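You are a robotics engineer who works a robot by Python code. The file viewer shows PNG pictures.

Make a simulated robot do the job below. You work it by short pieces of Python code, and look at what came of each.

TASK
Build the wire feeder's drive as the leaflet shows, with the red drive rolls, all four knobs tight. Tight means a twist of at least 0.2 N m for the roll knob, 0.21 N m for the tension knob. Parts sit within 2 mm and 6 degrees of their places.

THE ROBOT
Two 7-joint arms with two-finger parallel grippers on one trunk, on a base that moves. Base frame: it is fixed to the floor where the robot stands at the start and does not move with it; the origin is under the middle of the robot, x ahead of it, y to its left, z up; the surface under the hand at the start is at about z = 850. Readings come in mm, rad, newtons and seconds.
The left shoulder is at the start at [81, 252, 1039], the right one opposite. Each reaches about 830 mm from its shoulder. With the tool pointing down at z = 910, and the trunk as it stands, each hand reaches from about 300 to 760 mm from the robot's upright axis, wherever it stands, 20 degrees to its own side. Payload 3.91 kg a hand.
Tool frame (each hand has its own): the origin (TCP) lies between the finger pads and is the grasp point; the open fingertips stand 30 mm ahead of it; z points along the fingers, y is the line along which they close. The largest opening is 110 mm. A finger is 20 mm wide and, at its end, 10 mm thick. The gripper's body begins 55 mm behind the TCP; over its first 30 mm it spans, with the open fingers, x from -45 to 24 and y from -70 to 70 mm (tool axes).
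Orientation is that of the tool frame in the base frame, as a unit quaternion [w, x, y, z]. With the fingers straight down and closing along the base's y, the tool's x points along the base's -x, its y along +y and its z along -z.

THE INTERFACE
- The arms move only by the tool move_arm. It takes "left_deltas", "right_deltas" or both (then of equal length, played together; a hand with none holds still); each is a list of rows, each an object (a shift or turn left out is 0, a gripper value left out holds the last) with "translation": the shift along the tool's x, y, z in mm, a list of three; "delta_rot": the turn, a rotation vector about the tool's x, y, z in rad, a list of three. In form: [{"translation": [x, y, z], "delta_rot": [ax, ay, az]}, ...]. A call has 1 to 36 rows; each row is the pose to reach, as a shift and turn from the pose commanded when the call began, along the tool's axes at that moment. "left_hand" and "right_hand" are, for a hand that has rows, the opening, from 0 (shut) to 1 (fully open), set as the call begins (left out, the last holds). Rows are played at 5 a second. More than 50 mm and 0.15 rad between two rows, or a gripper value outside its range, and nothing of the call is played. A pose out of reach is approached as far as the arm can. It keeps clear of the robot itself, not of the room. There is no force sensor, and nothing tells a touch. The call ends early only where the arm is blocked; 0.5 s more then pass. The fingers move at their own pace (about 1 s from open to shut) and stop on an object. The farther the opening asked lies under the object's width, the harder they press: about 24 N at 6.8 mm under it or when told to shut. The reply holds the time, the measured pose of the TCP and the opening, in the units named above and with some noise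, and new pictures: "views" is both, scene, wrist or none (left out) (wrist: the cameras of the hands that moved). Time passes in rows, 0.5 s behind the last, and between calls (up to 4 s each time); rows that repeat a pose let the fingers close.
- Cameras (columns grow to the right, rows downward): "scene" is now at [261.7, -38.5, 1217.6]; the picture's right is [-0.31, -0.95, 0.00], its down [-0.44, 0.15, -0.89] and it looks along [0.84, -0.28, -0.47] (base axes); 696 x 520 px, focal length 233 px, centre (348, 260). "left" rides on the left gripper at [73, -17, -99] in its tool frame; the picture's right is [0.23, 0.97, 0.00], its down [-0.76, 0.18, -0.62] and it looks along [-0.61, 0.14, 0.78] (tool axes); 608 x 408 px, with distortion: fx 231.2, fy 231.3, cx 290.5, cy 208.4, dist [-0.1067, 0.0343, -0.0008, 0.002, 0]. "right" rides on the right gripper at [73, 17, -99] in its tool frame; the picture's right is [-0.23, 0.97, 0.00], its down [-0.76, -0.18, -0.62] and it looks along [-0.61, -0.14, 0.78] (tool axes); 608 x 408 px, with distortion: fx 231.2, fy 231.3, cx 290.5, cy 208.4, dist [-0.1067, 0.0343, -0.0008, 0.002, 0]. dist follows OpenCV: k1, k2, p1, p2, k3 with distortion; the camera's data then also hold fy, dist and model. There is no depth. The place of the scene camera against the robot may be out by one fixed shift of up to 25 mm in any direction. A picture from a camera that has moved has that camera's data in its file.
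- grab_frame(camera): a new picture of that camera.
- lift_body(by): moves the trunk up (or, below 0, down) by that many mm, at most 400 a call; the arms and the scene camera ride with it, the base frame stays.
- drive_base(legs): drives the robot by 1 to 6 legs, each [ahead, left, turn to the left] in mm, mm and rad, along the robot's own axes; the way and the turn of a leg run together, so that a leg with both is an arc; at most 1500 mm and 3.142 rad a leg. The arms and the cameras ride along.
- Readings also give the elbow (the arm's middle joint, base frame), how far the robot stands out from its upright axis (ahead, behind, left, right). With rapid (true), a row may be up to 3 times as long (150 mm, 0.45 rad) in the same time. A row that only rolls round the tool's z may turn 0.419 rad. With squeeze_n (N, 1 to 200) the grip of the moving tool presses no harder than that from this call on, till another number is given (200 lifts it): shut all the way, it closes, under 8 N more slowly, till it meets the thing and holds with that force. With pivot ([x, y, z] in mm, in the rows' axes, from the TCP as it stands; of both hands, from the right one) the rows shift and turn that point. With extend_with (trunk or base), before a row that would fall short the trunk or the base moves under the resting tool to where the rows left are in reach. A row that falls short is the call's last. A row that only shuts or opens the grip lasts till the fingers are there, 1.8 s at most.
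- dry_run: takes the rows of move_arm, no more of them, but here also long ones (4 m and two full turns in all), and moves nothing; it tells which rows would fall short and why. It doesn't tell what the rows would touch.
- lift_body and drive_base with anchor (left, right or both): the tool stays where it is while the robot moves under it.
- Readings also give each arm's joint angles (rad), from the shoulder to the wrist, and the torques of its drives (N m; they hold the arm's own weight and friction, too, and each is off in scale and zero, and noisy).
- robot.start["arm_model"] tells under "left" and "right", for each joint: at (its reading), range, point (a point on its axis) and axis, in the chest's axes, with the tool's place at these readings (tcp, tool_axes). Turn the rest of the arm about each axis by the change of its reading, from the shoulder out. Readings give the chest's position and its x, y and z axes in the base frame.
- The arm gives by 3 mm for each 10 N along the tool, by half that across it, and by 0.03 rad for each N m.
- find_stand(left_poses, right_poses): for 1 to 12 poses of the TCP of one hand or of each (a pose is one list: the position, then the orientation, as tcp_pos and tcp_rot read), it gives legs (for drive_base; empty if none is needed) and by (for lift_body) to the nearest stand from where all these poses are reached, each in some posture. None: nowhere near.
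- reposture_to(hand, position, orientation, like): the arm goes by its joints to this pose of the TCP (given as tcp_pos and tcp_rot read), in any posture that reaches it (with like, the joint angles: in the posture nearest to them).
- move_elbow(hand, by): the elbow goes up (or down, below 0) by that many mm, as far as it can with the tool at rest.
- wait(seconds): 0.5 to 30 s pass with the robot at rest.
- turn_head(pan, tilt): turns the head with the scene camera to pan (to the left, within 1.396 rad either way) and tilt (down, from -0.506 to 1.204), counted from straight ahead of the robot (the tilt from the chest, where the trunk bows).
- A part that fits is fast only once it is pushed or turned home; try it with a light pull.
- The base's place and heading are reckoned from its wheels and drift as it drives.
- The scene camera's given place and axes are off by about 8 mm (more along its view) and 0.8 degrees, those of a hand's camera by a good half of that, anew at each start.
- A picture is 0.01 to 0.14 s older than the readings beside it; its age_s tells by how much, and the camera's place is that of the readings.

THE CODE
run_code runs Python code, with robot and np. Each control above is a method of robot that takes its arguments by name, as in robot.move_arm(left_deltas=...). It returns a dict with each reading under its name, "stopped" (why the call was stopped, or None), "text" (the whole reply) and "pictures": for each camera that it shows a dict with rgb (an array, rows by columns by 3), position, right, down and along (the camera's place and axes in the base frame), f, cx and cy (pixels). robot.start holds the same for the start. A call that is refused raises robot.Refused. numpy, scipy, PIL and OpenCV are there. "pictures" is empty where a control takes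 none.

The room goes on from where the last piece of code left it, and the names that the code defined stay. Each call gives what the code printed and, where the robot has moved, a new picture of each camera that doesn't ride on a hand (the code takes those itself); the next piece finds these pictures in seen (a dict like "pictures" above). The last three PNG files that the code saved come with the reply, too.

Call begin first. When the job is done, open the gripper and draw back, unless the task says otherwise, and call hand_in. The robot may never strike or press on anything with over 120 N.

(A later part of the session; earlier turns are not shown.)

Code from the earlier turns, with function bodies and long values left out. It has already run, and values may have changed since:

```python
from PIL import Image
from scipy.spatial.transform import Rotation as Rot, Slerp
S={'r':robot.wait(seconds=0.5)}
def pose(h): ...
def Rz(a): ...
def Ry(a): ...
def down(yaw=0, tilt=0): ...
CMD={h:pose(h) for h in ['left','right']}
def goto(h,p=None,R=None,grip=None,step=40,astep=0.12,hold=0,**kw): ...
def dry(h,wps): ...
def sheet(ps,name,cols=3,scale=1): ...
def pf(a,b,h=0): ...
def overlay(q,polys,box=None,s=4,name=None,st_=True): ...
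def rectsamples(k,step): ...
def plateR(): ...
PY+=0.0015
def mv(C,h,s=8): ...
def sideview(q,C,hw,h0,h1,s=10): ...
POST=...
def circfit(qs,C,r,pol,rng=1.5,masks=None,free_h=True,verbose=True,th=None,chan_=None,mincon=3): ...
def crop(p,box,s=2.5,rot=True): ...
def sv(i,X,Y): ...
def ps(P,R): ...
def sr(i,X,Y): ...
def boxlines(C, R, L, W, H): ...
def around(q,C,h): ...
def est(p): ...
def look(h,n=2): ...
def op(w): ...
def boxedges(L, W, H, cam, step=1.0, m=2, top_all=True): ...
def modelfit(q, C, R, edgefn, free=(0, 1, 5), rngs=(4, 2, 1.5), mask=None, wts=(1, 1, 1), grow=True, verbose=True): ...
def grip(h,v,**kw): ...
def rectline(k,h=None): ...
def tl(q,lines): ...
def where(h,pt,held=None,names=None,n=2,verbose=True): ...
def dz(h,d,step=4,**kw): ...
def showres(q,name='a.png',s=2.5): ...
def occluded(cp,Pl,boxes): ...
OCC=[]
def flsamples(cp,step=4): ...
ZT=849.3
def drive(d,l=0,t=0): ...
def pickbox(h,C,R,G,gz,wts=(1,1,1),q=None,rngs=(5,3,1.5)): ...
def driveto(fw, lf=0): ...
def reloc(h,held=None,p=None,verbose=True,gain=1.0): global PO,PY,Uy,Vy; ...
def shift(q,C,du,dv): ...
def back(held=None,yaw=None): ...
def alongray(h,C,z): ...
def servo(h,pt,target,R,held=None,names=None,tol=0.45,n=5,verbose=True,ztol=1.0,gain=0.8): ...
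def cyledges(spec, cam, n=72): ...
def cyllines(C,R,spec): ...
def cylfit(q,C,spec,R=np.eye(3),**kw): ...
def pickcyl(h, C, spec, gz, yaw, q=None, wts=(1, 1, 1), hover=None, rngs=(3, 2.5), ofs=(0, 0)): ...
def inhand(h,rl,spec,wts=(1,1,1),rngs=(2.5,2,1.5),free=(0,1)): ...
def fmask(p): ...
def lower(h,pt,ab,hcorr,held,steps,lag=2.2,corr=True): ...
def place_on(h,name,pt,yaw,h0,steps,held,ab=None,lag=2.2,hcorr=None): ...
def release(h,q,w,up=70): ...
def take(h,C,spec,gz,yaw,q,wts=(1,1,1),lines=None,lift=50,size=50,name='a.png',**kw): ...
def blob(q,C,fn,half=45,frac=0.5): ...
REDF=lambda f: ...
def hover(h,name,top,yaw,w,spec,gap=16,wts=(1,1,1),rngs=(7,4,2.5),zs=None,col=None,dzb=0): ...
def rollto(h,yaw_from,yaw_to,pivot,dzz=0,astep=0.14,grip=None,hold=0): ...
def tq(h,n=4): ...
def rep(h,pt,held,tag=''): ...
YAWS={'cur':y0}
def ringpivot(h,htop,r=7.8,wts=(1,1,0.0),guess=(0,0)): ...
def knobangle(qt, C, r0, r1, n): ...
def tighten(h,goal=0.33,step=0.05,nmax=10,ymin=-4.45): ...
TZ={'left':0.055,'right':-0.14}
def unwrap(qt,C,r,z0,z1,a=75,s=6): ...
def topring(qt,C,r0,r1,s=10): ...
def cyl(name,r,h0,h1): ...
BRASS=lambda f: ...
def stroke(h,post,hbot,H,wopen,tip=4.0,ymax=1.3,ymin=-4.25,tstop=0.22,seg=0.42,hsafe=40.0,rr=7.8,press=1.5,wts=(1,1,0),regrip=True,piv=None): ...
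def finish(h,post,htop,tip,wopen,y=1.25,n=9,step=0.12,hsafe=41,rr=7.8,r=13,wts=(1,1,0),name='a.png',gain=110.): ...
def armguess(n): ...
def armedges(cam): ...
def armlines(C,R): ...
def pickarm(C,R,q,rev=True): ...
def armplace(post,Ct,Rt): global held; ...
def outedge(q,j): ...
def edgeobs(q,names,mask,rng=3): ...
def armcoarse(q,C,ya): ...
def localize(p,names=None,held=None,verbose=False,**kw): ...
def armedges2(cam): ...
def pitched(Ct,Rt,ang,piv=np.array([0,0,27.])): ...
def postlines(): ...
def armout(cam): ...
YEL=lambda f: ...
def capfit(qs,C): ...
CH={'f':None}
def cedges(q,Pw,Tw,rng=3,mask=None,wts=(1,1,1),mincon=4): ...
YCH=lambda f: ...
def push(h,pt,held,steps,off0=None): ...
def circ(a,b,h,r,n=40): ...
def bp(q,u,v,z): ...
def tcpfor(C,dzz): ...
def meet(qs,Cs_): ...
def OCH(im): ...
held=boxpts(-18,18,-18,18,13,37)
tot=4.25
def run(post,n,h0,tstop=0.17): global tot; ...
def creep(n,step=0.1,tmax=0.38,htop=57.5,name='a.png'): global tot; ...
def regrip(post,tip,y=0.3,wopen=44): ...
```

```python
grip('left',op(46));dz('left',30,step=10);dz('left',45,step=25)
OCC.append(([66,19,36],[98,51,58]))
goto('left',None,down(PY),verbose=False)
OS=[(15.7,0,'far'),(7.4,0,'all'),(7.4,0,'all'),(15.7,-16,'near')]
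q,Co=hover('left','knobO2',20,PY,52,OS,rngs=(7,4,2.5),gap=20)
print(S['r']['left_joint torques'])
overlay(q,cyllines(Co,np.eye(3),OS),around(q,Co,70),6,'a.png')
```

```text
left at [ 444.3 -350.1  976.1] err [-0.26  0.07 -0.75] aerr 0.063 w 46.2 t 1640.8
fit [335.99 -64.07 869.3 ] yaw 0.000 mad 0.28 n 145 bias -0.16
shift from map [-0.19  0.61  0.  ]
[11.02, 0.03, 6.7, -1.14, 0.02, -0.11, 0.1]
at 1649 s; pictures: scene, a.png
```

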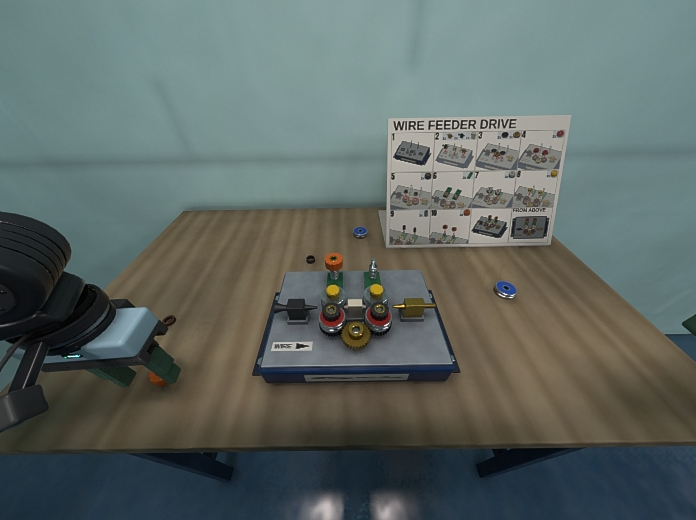

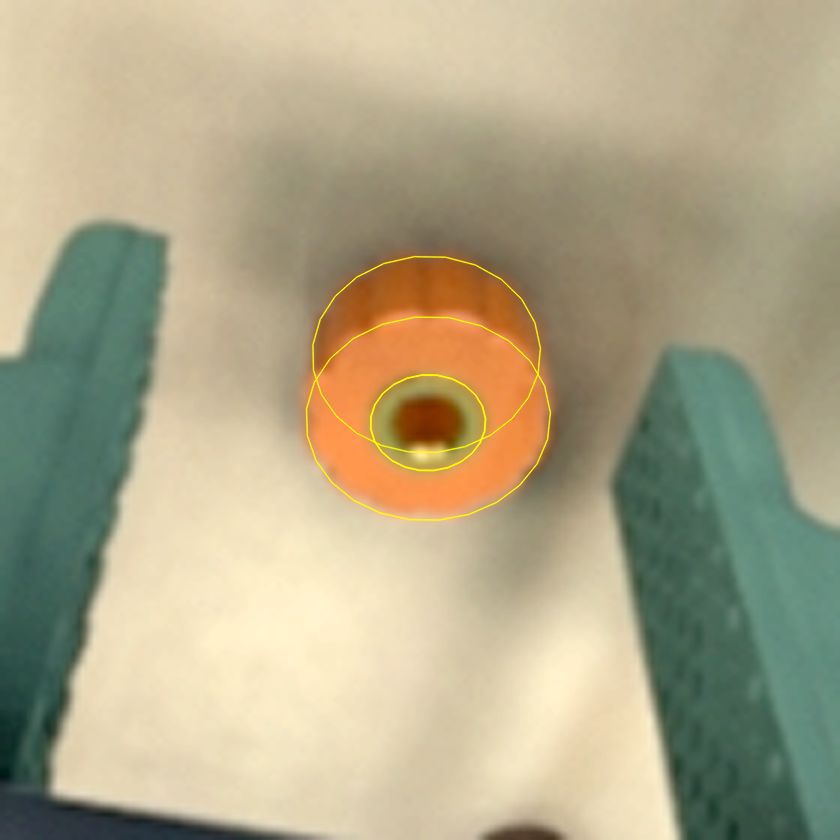

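```python
Ct=take('left',Co,OS,ZT+36,PY,q,size=50,name='b.png');print(Ct)
if Ct is not None and 29<S['r']['left_gripper_width']<32 and np.abs(Ct[:2]).max()<1.2:
    Ct[1]=0.05;pt=Ct+[0,0,20]
    dz('left',110)
    goto('left',pf(-10,50,140),down(PY),verbose=False);reloc('left',held,gain=0.7)
    goto('left',pf(60,-35,135),down(PY),verbose=False)
    q=place_on('left','stR',pt,PY,58.5,[1.5]*14,held,hcorr=55,lag=1.8)
    overlay(q,postlines(),(200,100,400,300),5,'a.png')
```

```text
fit [335.97 -64.2  869.3 ] yaw 0.000 mad 0.30 n 145 bias -0.12
in tool [ 0.78  1.61 16.32] tip z over table 6.3
fit [335.66 -64.85 869.3 ] yaw 0.000 mad 0.31 n 145 bias -0.09
in tool [ 1.04 -0.48 16.05] tip z over table 6.0
fit [336.05 -63.96 869.3 ] yaw 0.000 mad 0.27 n 145 bias -0.08
in tool [-0.64 -0.47 16.38] tip z over table 6.4
left at [335.6 -63.7 885.1] err [-18.15  -5.18  -1.61] aerr 0.068 w 30.5 t 1655.0
fit [-0.66 -0.06 16.38] yaw 3.142 mad 0.24 n 111 bias -0.16
[-0.66 -0.06 16.38]
reloc shift [ 0.31  0.04 -0.63] rot [ 0.08 -0.21 -0.05] n 187 / 198 mad 0.08
 servo e [-4.01  0.26 -1.97] rot [ 0.01  0.04 -3.73] n 83 / 98 vis-read [ 0.15 -0.23 -0.35]
 servo e [0.29 0.33 0.38] rot [ 0.05  0.22 -0.76] n 78 / 91 vis-read [-0.21  0.23 -0.62]
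 at [ 82.5  -35.52  57.14] lag 0.5 tq 18.7 6.61 -0.08 -0.02 -0.01
 at [ 82.58 -35.61  55.9 ] lag 0.8 tq 19.47 6.88 -0.02 -0.11 -0.02
 at [ 82.59 -34.43  53.8 ] lag 0.2 tq 19.77 6.9 0.0 -0.03 0.03
 at [ 82.52 -34.69  52.37] lag 0.3 tq 19.74 6.76 -0.02 -0.07 0.06
 at [ 82.5  -34.55  51.24] lag 0.7 tq 19.43 7.0 -0.02 -0.07 0.07
 at [ 82.62 -34.58  49.5 ] lag 0.4 tq 19.48 6.8 -0.09 -0.12 0.0
 at [ 82.57 -34.66  48.08] lag 0.5 tq 19.62 7.12 -0.06 -0.11 0.03
 at [ 82.56 -34.8   46.88] lag 0.8 tq 19.14 6.8 0.01 -0.06 0.04
 at [ 82.6  -34.69  45.75] lag 1.2 tq 19.43 6.94 -0.03 -0.11 0.02
 at [ 82.53 -34.74  44.28] lag 1.2 tq 19.83 7.05 -0.03 -0.11 -0.02
 at [ 82.5  -34.69  42.89] lag 1.3 tq 18.95 5.81 -0.18 -0.56 0.01
 at [ 82.49 -34.65  42.85] lag 2.8 tq 17.24 5.21 -0.14 -0.61 0.08
at 1682 s; pictures: scene, b.png, a.png
```

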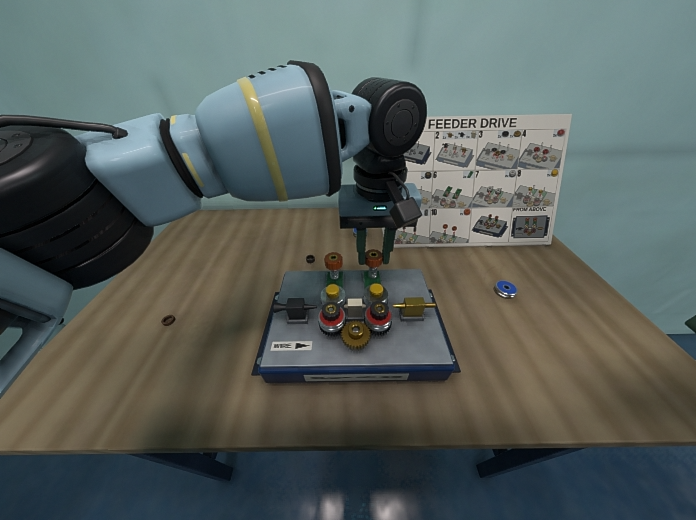

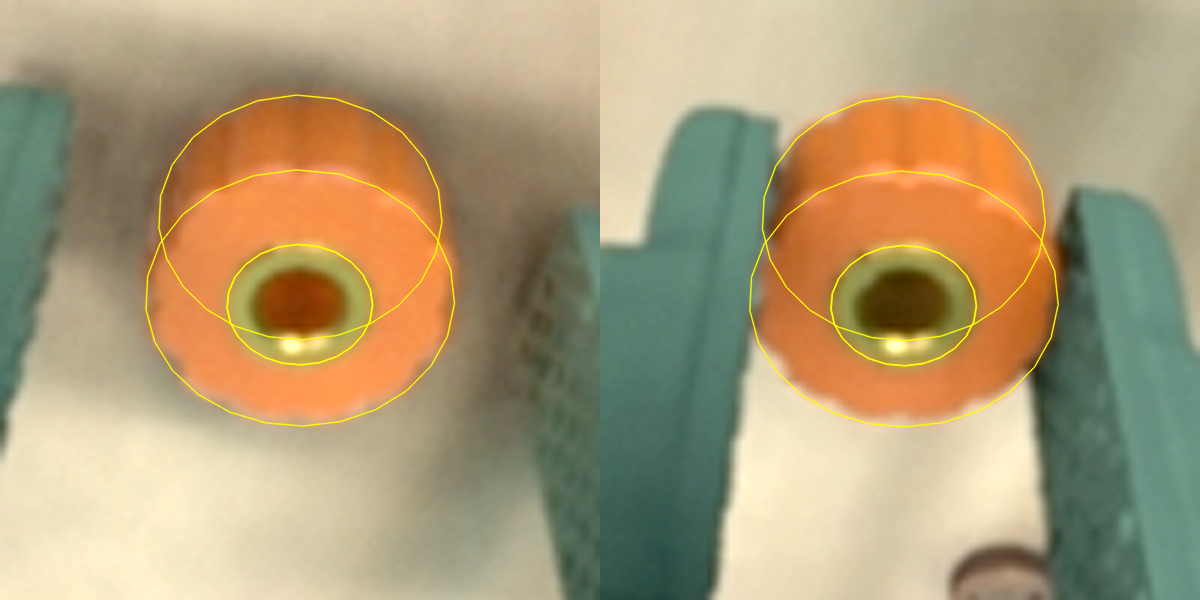

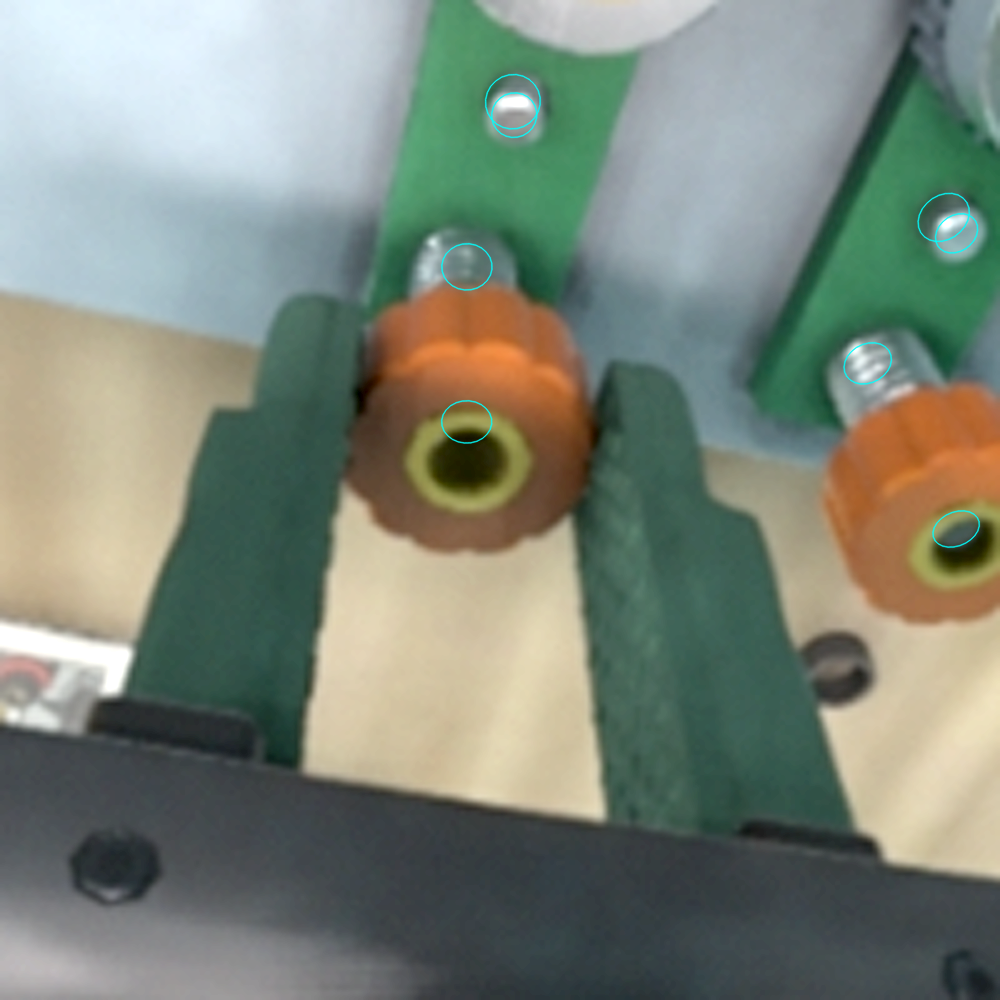

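```python
p_,R_=pose('left');P0,R0=CMD['left']
print('err',p_-P0,Rot.from_matrix(R_@R0.T).as_rotvec(),'yaw vs PY',Rot.from_matrix(R_@down(PY).T).as_rotvec())
yw=Rot.from_matrix(R_@down(PY).T).as_rotvec()[2]
CMD['left']=(np.array([p_[0],p_[1],P0[2]]),down(PY+yw))
YAWS.update(cur=yw,zoff=q['a'][2]-q['c'][2]-q['lag']+0.8)
dz('left',0.5)
an,t,ims=strokeO('left','stR',42.9,20,44,tip=5.8,rr=7.2,ymin=-4.05,regrip=False,piv=np.array([-0.4,0,30.]))
tot=an
print(S['r']['left_joint angles'],S['r']['left_joint torques'])
p_,R_=pose('left');P0,R0=CMD['left'];print('err',p_-P0,Rot.from_matrix(R_@R0.T).as_rotvec())
sheet([overlay(k,[],around(k,Ct,60),5) for k in ims],'a.png',2)
```

```text
err [ 3.64 -2.31  3.09] [-0.   -0.    0.06] yaw vs PY [-0.   -0.    0.01]
stroke: ring [-1.15  0.09 16.82] e0 0 w 30.1 turned 4.06 sank 1.1 tip h 48.6 tq [-0.07 -0.07 -0.07 -0.08 -0.07 -0.07 -0.03 -0.03  0.03 -0.1 ]
[2.192, 0.051, -1.354, 1.218, 1.557, -1.794, -2.854] [17.07, 0.49, 4.85, 0.18, 0.46, -0.88, 0.05]
err [ 1.71 -0.09  1.  ] [-0.01 -0.01  0.01]
at 1693 s; pictures: scene, a.png
```

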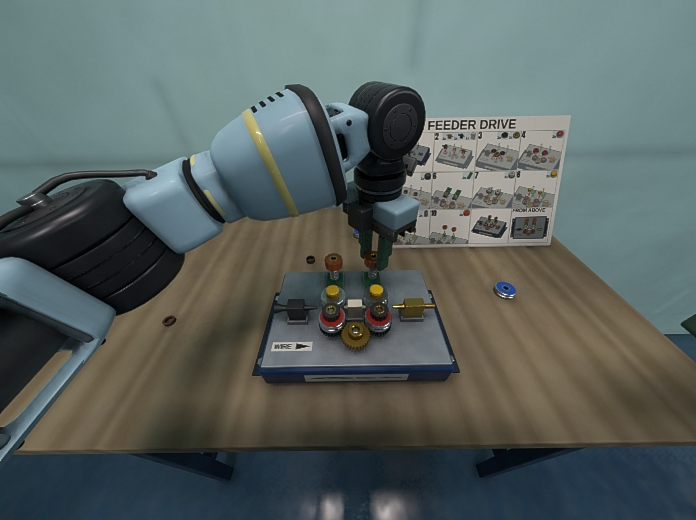

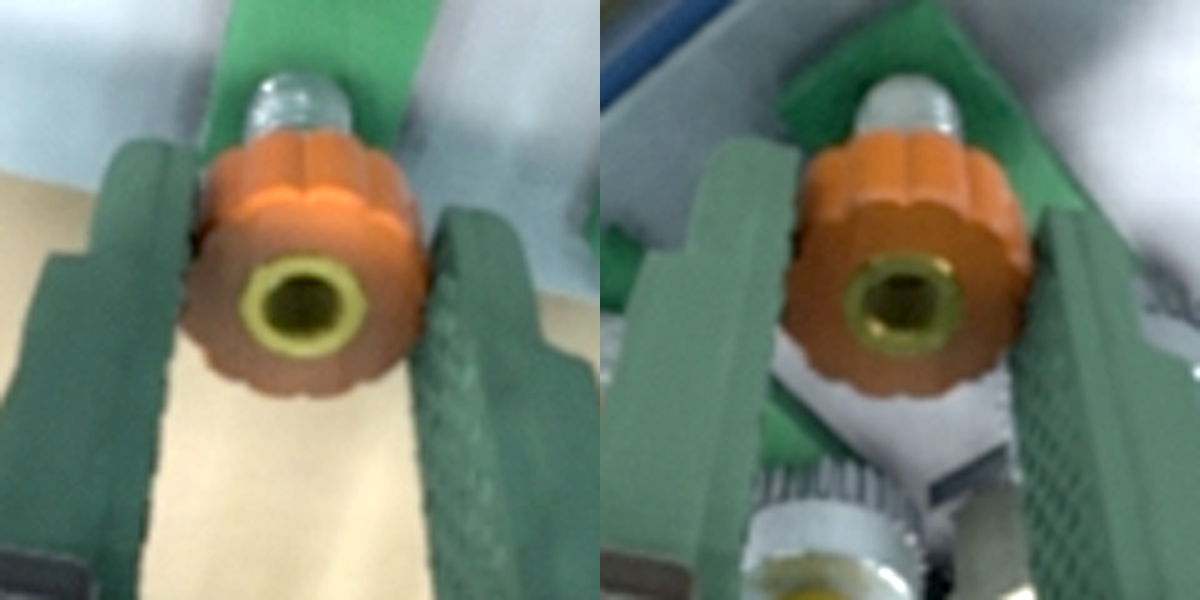

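```python
run('stR',5,42.9)
p_,R_=pose('left');P0,R0=CMD['left'];print('err',p_-P0,Rot.from_matrix(R_@R0.T).as_rotvec())
```

```text
stroke: ring [ 0.52 -0.24 14.14] e0 [0. 0.] w 30.6 turned 5.55 sank 1.4 tip h 44.8 tq [-0.03 -0.07 -0.04 -0.06 -0.06 -0.07 -0.   -0.08 -0.07 -0.04 -0.07  0.03 -0.07 -0.04]
  hb 42.1 tot turns 1.53 q7 -2.861 tq [18.12, 0.11, 6.08, 0.38, 0.13, 0.0, 0.03]
stroke: ring [-0.01 -0.1  15.75] e0 [0. 0.] w 30.6 turned 5.55 sank 1.2 tip h 45.5 tq [-0.04 -0.04 -0.06 -0.03  0.05 -0.04 -0.04 -0.07 -0.06 -0.07 -0.04 -0.07 -0.07 -0.07]
  hb 41.0 tot turns 2.41 q7 -2.852 tq [17.77, 0.56, 5.72, 0.89, 0.09, 0.04, -0.03]
stroke: ring [ 0.37 -0.14 15.03] e0 [0.13 0.16] w 30.6 turned 5.55 sank 1.2 tip h 43.7 tq [-0.03 -0.1  -0.03 -0.08 -0.06 -0.06 -0.03 -0.11 -0.06 -0.07 -0.07 -0.08 -0.04 -0.07]
  hb 39.8 tot turns 3.30 q7 -2.852 tq [17.9, -0.18, 6.12, 1.31, 0.54, -0.45, 0.0]
stroke: ring [-0.45  0.04 16.09] e0 [0. 0.] w 30.9 turned 4.62 sank 1.8 tip h 43.0 tq [-0.08  0.02 -0.03 -0.03  0.02 -0.01 -0.04 -0.07 -0.07 -0.17 -0.2 ]
  hb 38.7 tot turns 4.03 q7 -1.92 tq [17.73, 0.39, 6.0, 0.77, 0.48, -0.94, -0.11]
err [ 1.3   0.94 -0.07] [-0.    0.    0.01]
at 1801 s; pictures: scene, a.png
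```

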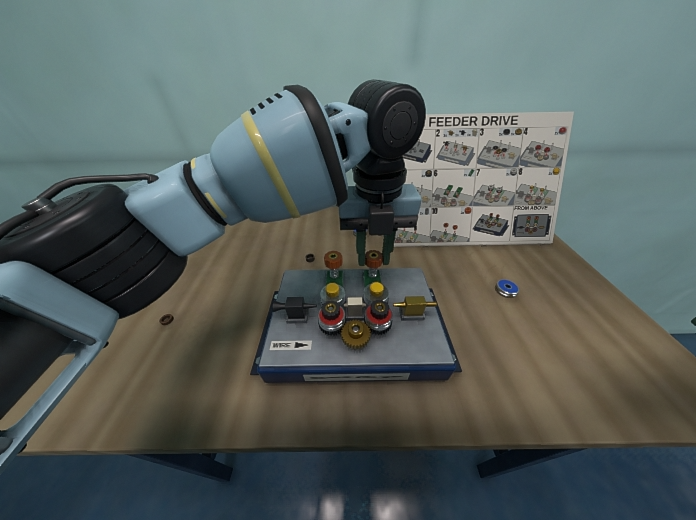

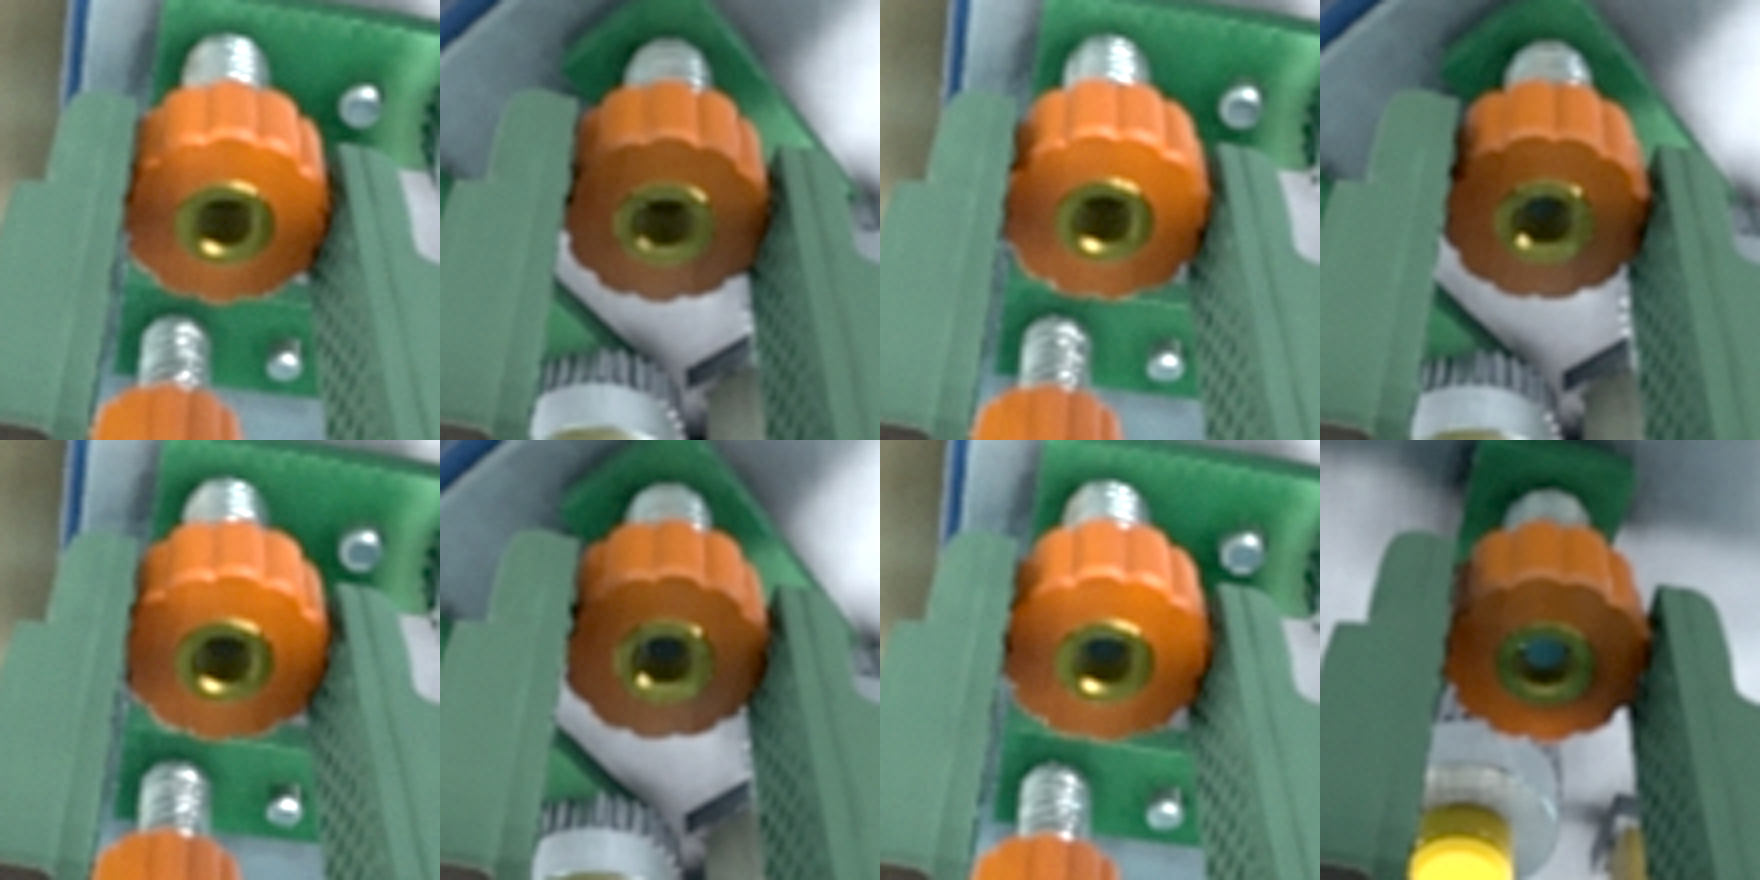

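```python
regrip('stR',43.0,y=0.6)
creep(24,tmax=0.40,htop=57.2)
p_,R_=pose('left');P0,R0=CMD['left'];print('err',p_-P0,Rot.from_matrix(R_@R0.T).as_rotvec())
```

```text
vis [ 82.44 -34.25  42.34] read [ 82.59 -33.96  42.37] cmd [ 81.86 -35.64  43.79] w 43.7 tq [19.93, 0.08, 6.35, 0.89, -0.03, -0.09, -0.07]
ring [-0.41 -0.02 15.83] rest tq [18.92, 0.39, 6.97, 0.24, 0.5, -0.43, 0.04]
tq [-0.23 -0.23 -0.2  -0.21 -0.26 -0.28 -0.23 -0.27 -0.3  -0.2  -0.23 -0.27 -0.26 -0.33 -0.4  -0.4  -0.38 -0.43] y -1.2 w 30.2 turns 4.32 [18.7, -0.39, 7.01, -0.17, 0.12, -0.01, -0.38]
err [ 1.84  2.09 -1.39] [ 0.   -0.    0.01]
at 1830 s; pictures: scene, a.png
```

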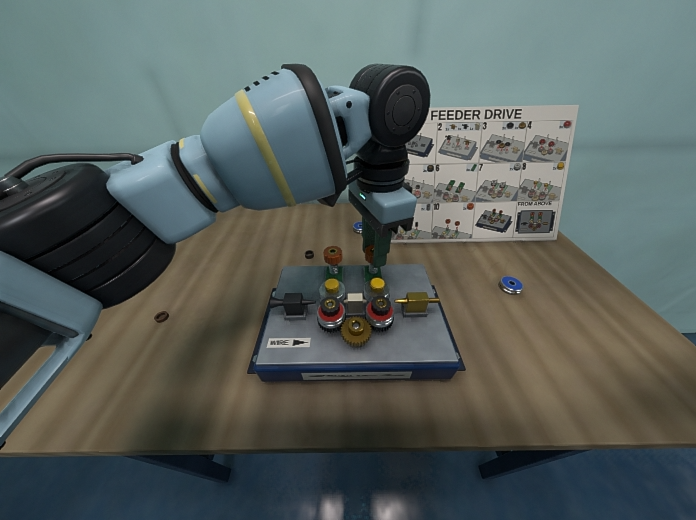

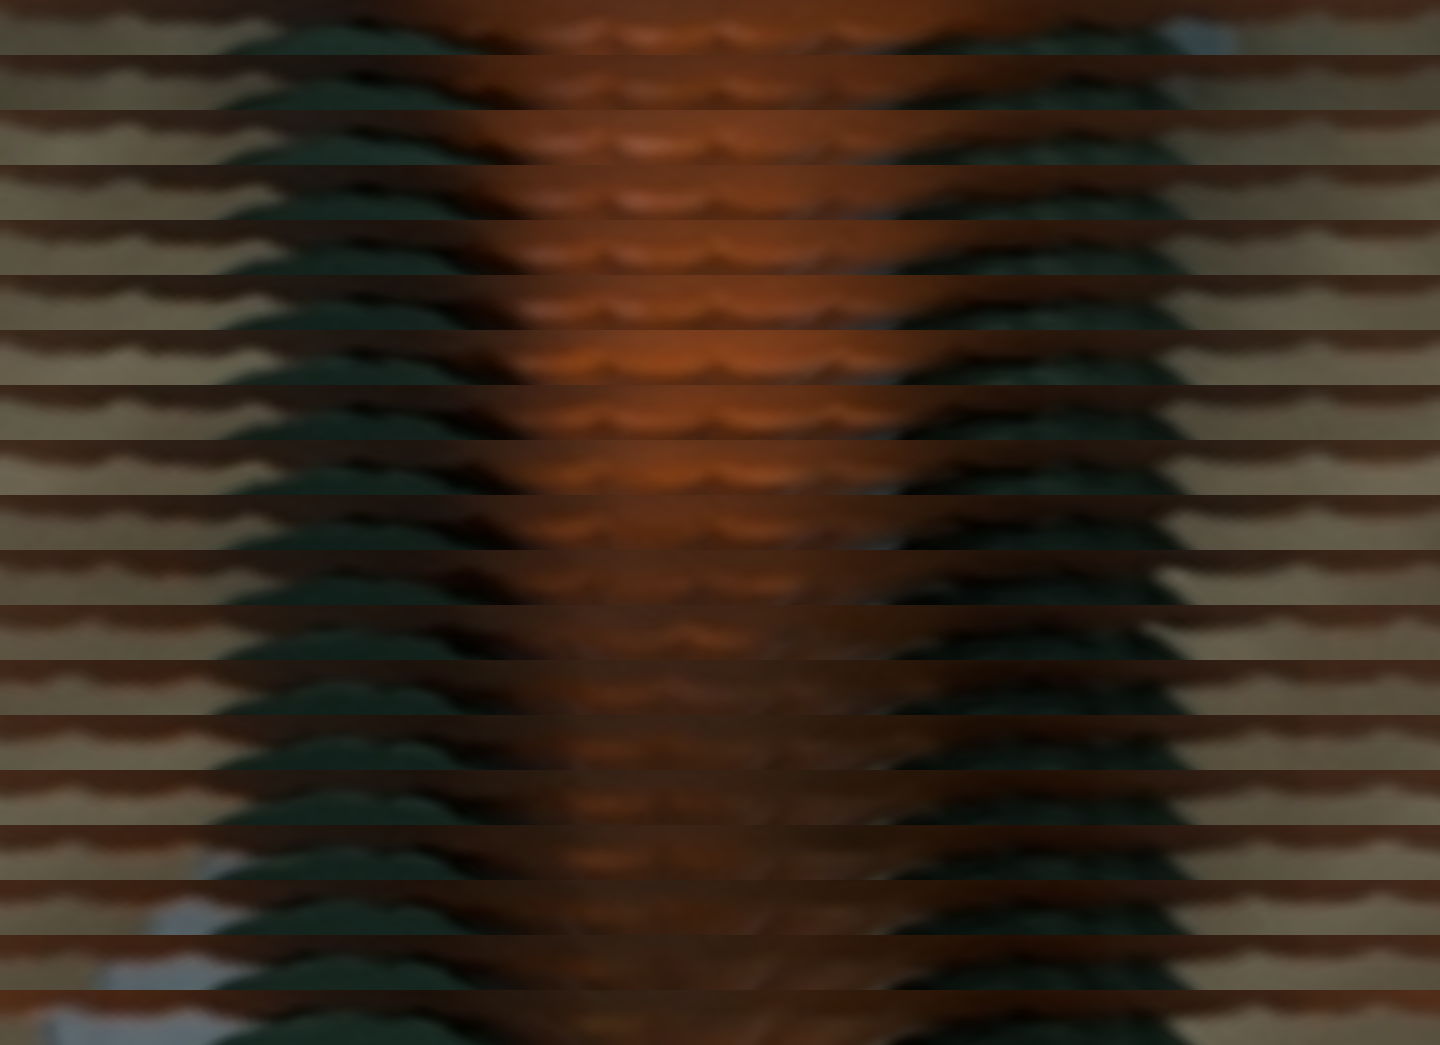

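```python
grip('left',op(46));dz('left',30,step=10);dz('left',45,step=25)
CH['f']=None;OCC.append(([66,-51,36],[98,-19,58]))
p_,R_=pose('left');print(Rot.from_matrix(R_@CMD['left'][1].T).as_rotvec())
goto('left',pf(30,0,140),down(PY),grip=1.0,verbose=False)
def full():
    L=[]
    for s in(-1,1):
        L+=[circ(82.2,s*35,57.3,15.8),circ(82.2,s*35,10,8.2),circ(20.3,s*35,45.7,10),circ(20.3,s*35,33.5,19),circ(-20.45,s*35,49.7,7.8),circ(-20.45,s*35,33.5,17)]
    return L
q1=where('left',np.array([0,0,30.]),None);print(q1['n'])
goto('left',pf(20,0,135),down(PY-np.pi/2),verbose=False);q2=where('left',np.array([0,0,30.]),None);print(q2['n'])
goto('left',pf(20,0,135),down(PY-np.pi),verbose=False);q3=where('left',np.array([0,0,30.]),None);print(q3['n'])
overlay(q1,full(),(100,0,500,300),4,'a.png');overlay(q2,full(),(100,0,500,300),4,'b.png');overlay(q3,full(),(100,0,500,300),4,'c.png')
```

```text
left at [ 434.  -418.2  977. ] err [ 1.64  1.99 -1.39] aerr 0.014 w 46.1 t 1830.8
[0.   0.   0.01]
 vis [ 29.8    0.46 108.79] read [ 30.44  -0.3  109.01] cmd [ 30.   0. 110.] w 109.8 tq [17.71, 1.36, 7.19, -2.42, -0.01, -0.04, 0.06]
140
 vis [ 19.54  -0.14 104.22] read [ 19.64   0.2  103.68] cmd [ 20.   0. 105.] w 109.8 tq [17.88, 0.8, 7.16, -1.38, -0.05, -0.09, 0.11]
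99
 vis [ 18.37   0.19 103.17] read [ 19.3    0.73 103.99] cmd [ 20.   0. 105.] w 109.8 tq [17.27, 1.64, 7.25, -2.15, -0.06, -0.11, 0.08]
76
at 1843 s; pictures: scene, a.png, b.png, c.png
```

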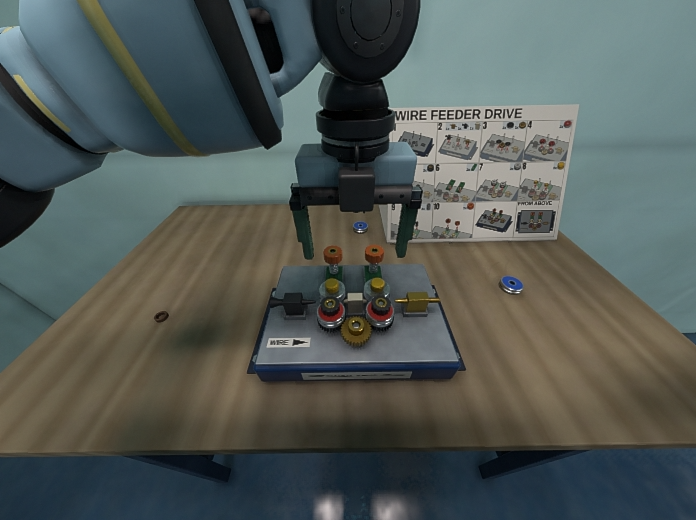

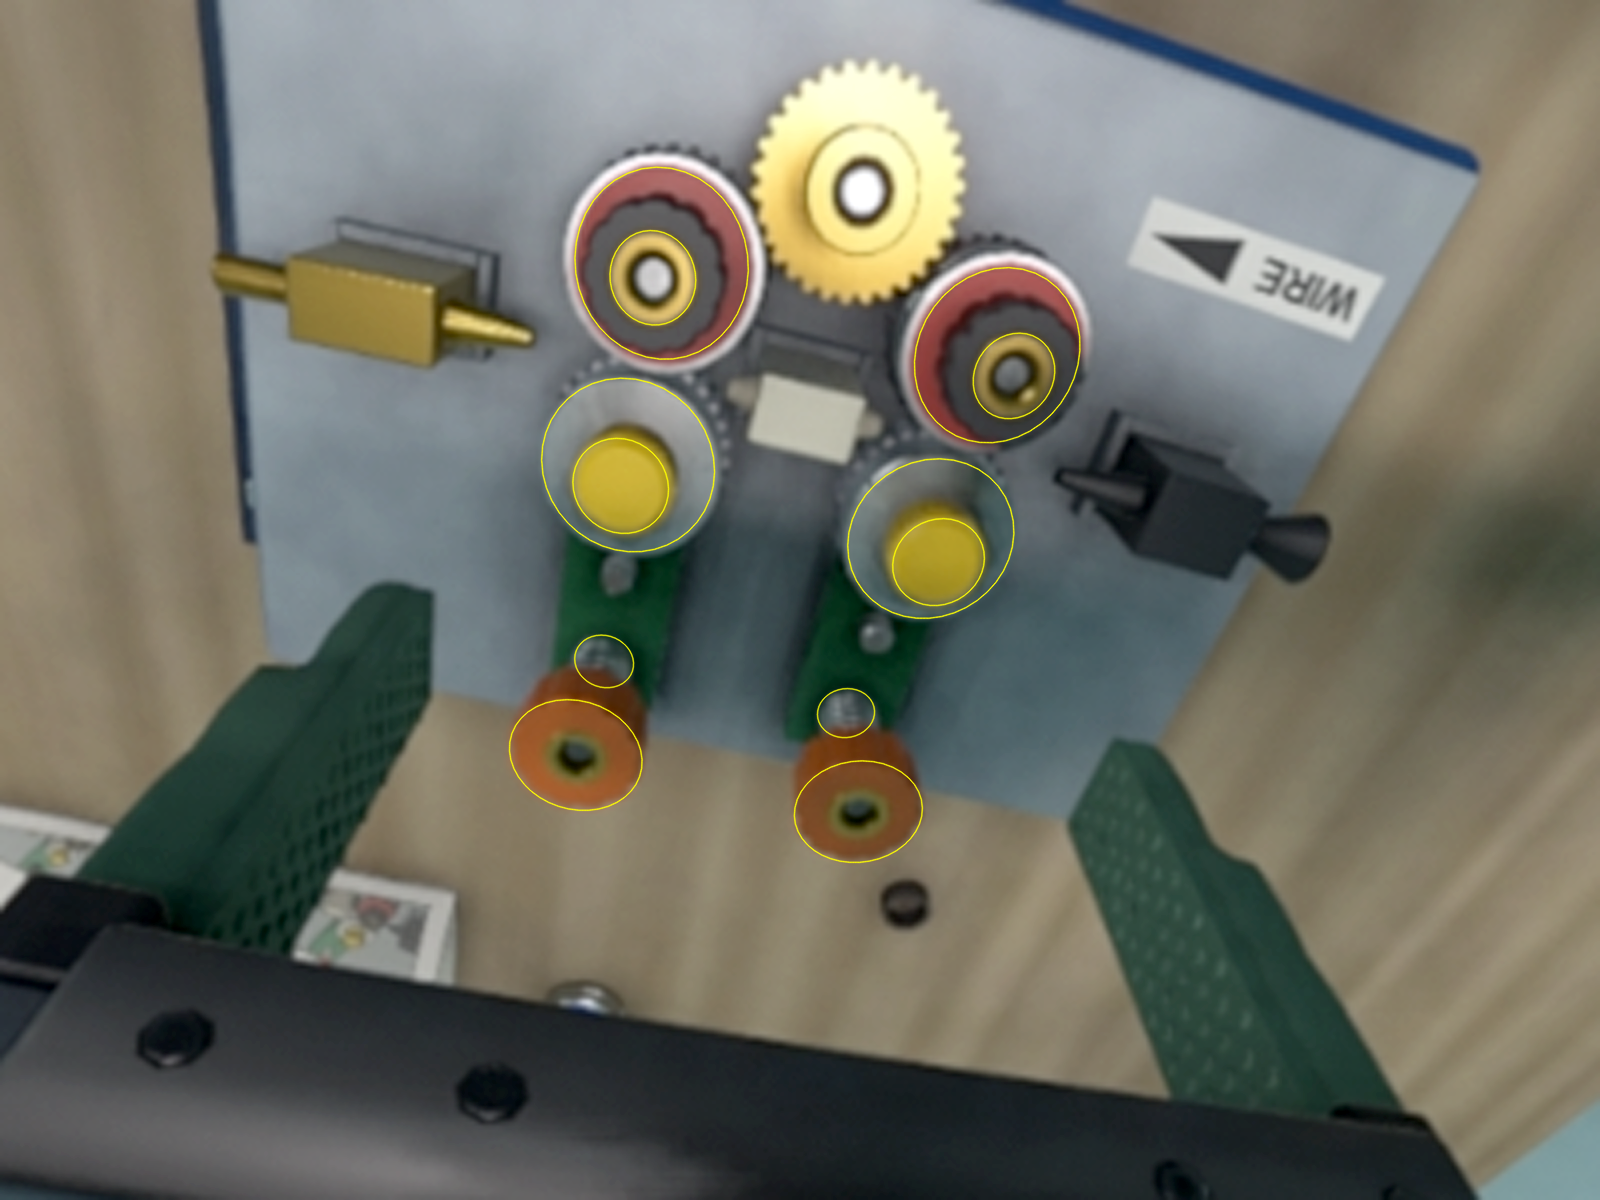

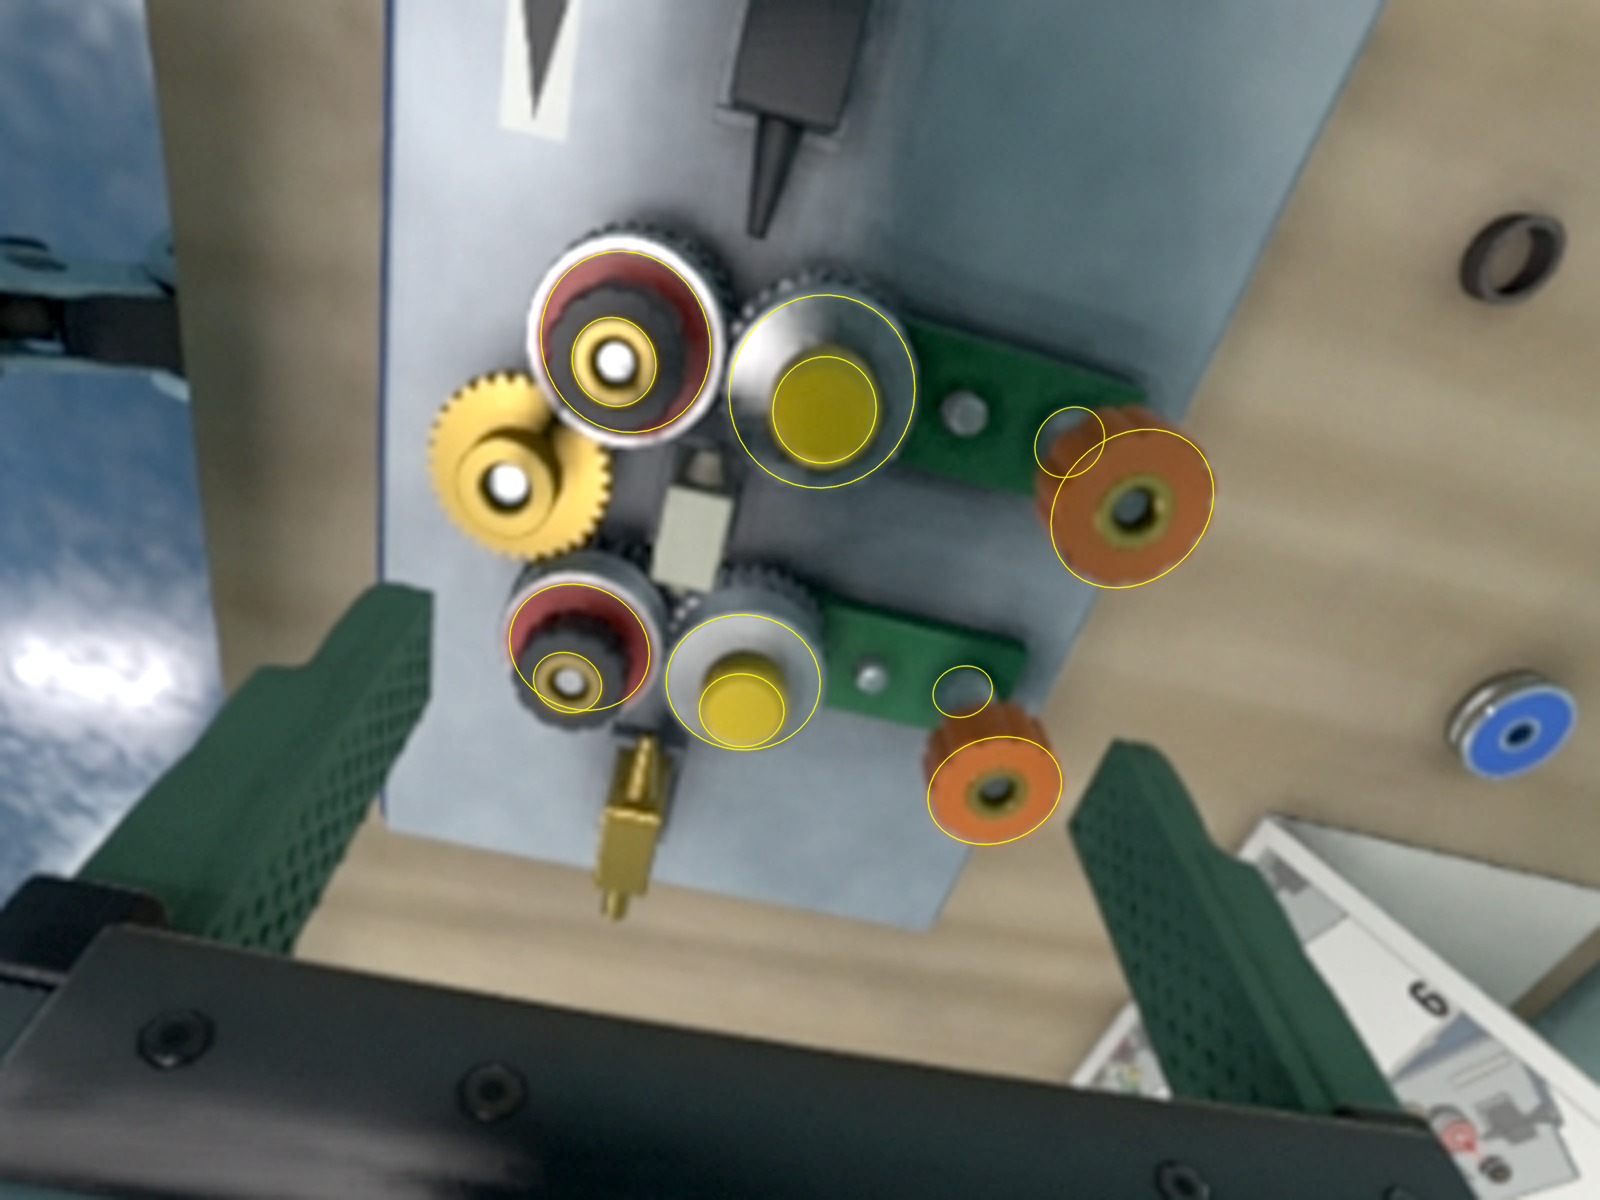

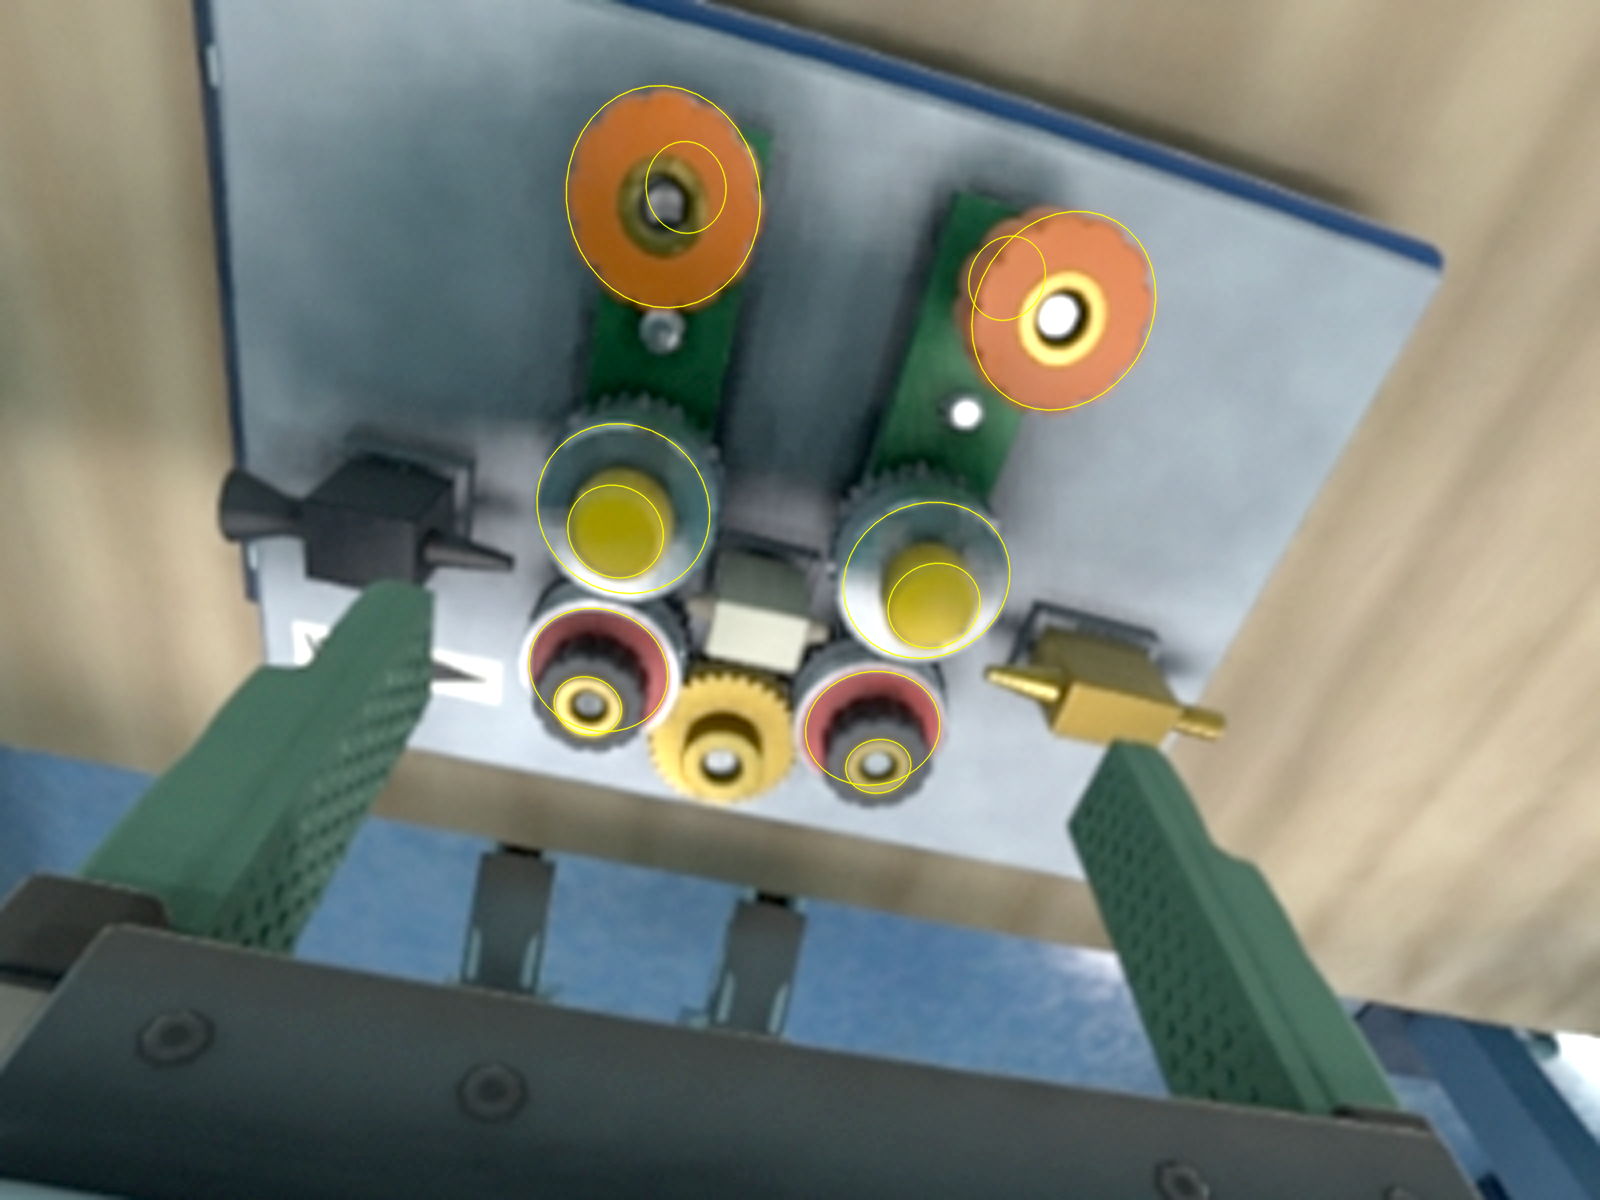

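```python
goto('left',None,down(PY-np.pi/2),grip=op(70),verbose=False)
Rs=down(PY-np.pi/2,0.85)
wps=[(pf(105,130,150),down(PY-np.pi/2)),(pf(105,130,130),Rs),(pf(105,108,72),Rs)]
r_=dry('left',wps)
if 'every row' in r_['text']:
    for P,R in wps: goto('left',P,R,step=25);print(S['r']['left_joint torques'])
    qs=look('left',4)
    overlay(qs,[],around(qs,pf(70,35,30),75),7,'a.png')
```

```text
every row is in reach
left at [ 481.3 -259.2 1053.4] err [ 0.35  1.13 -0.9 ] aerr 0.011 w 69.8 t 1848.2
[18.72, 0.3, 6.86, -2.03, -0.11, -0.13, 0.08]
left at [ 480.8 -258.8 1032.1] err [-0.15  1.53 -2.2 ] aerr 0.015 w 69.8 t 1850.4
[17.34, 0.11, 8.44, -0.32, 0.5, 0.51, -0.04]
left at [ 475.7 -280.   974.4] err [-1.83  2.06 -1.9 ] aerr 0.014 w 69.8 t 1851.4
[17.23, 0.23, 8.48, 0.0, 0.37, 0.46, 0.03]
at 1852 s; pictures: scene, a.png
```

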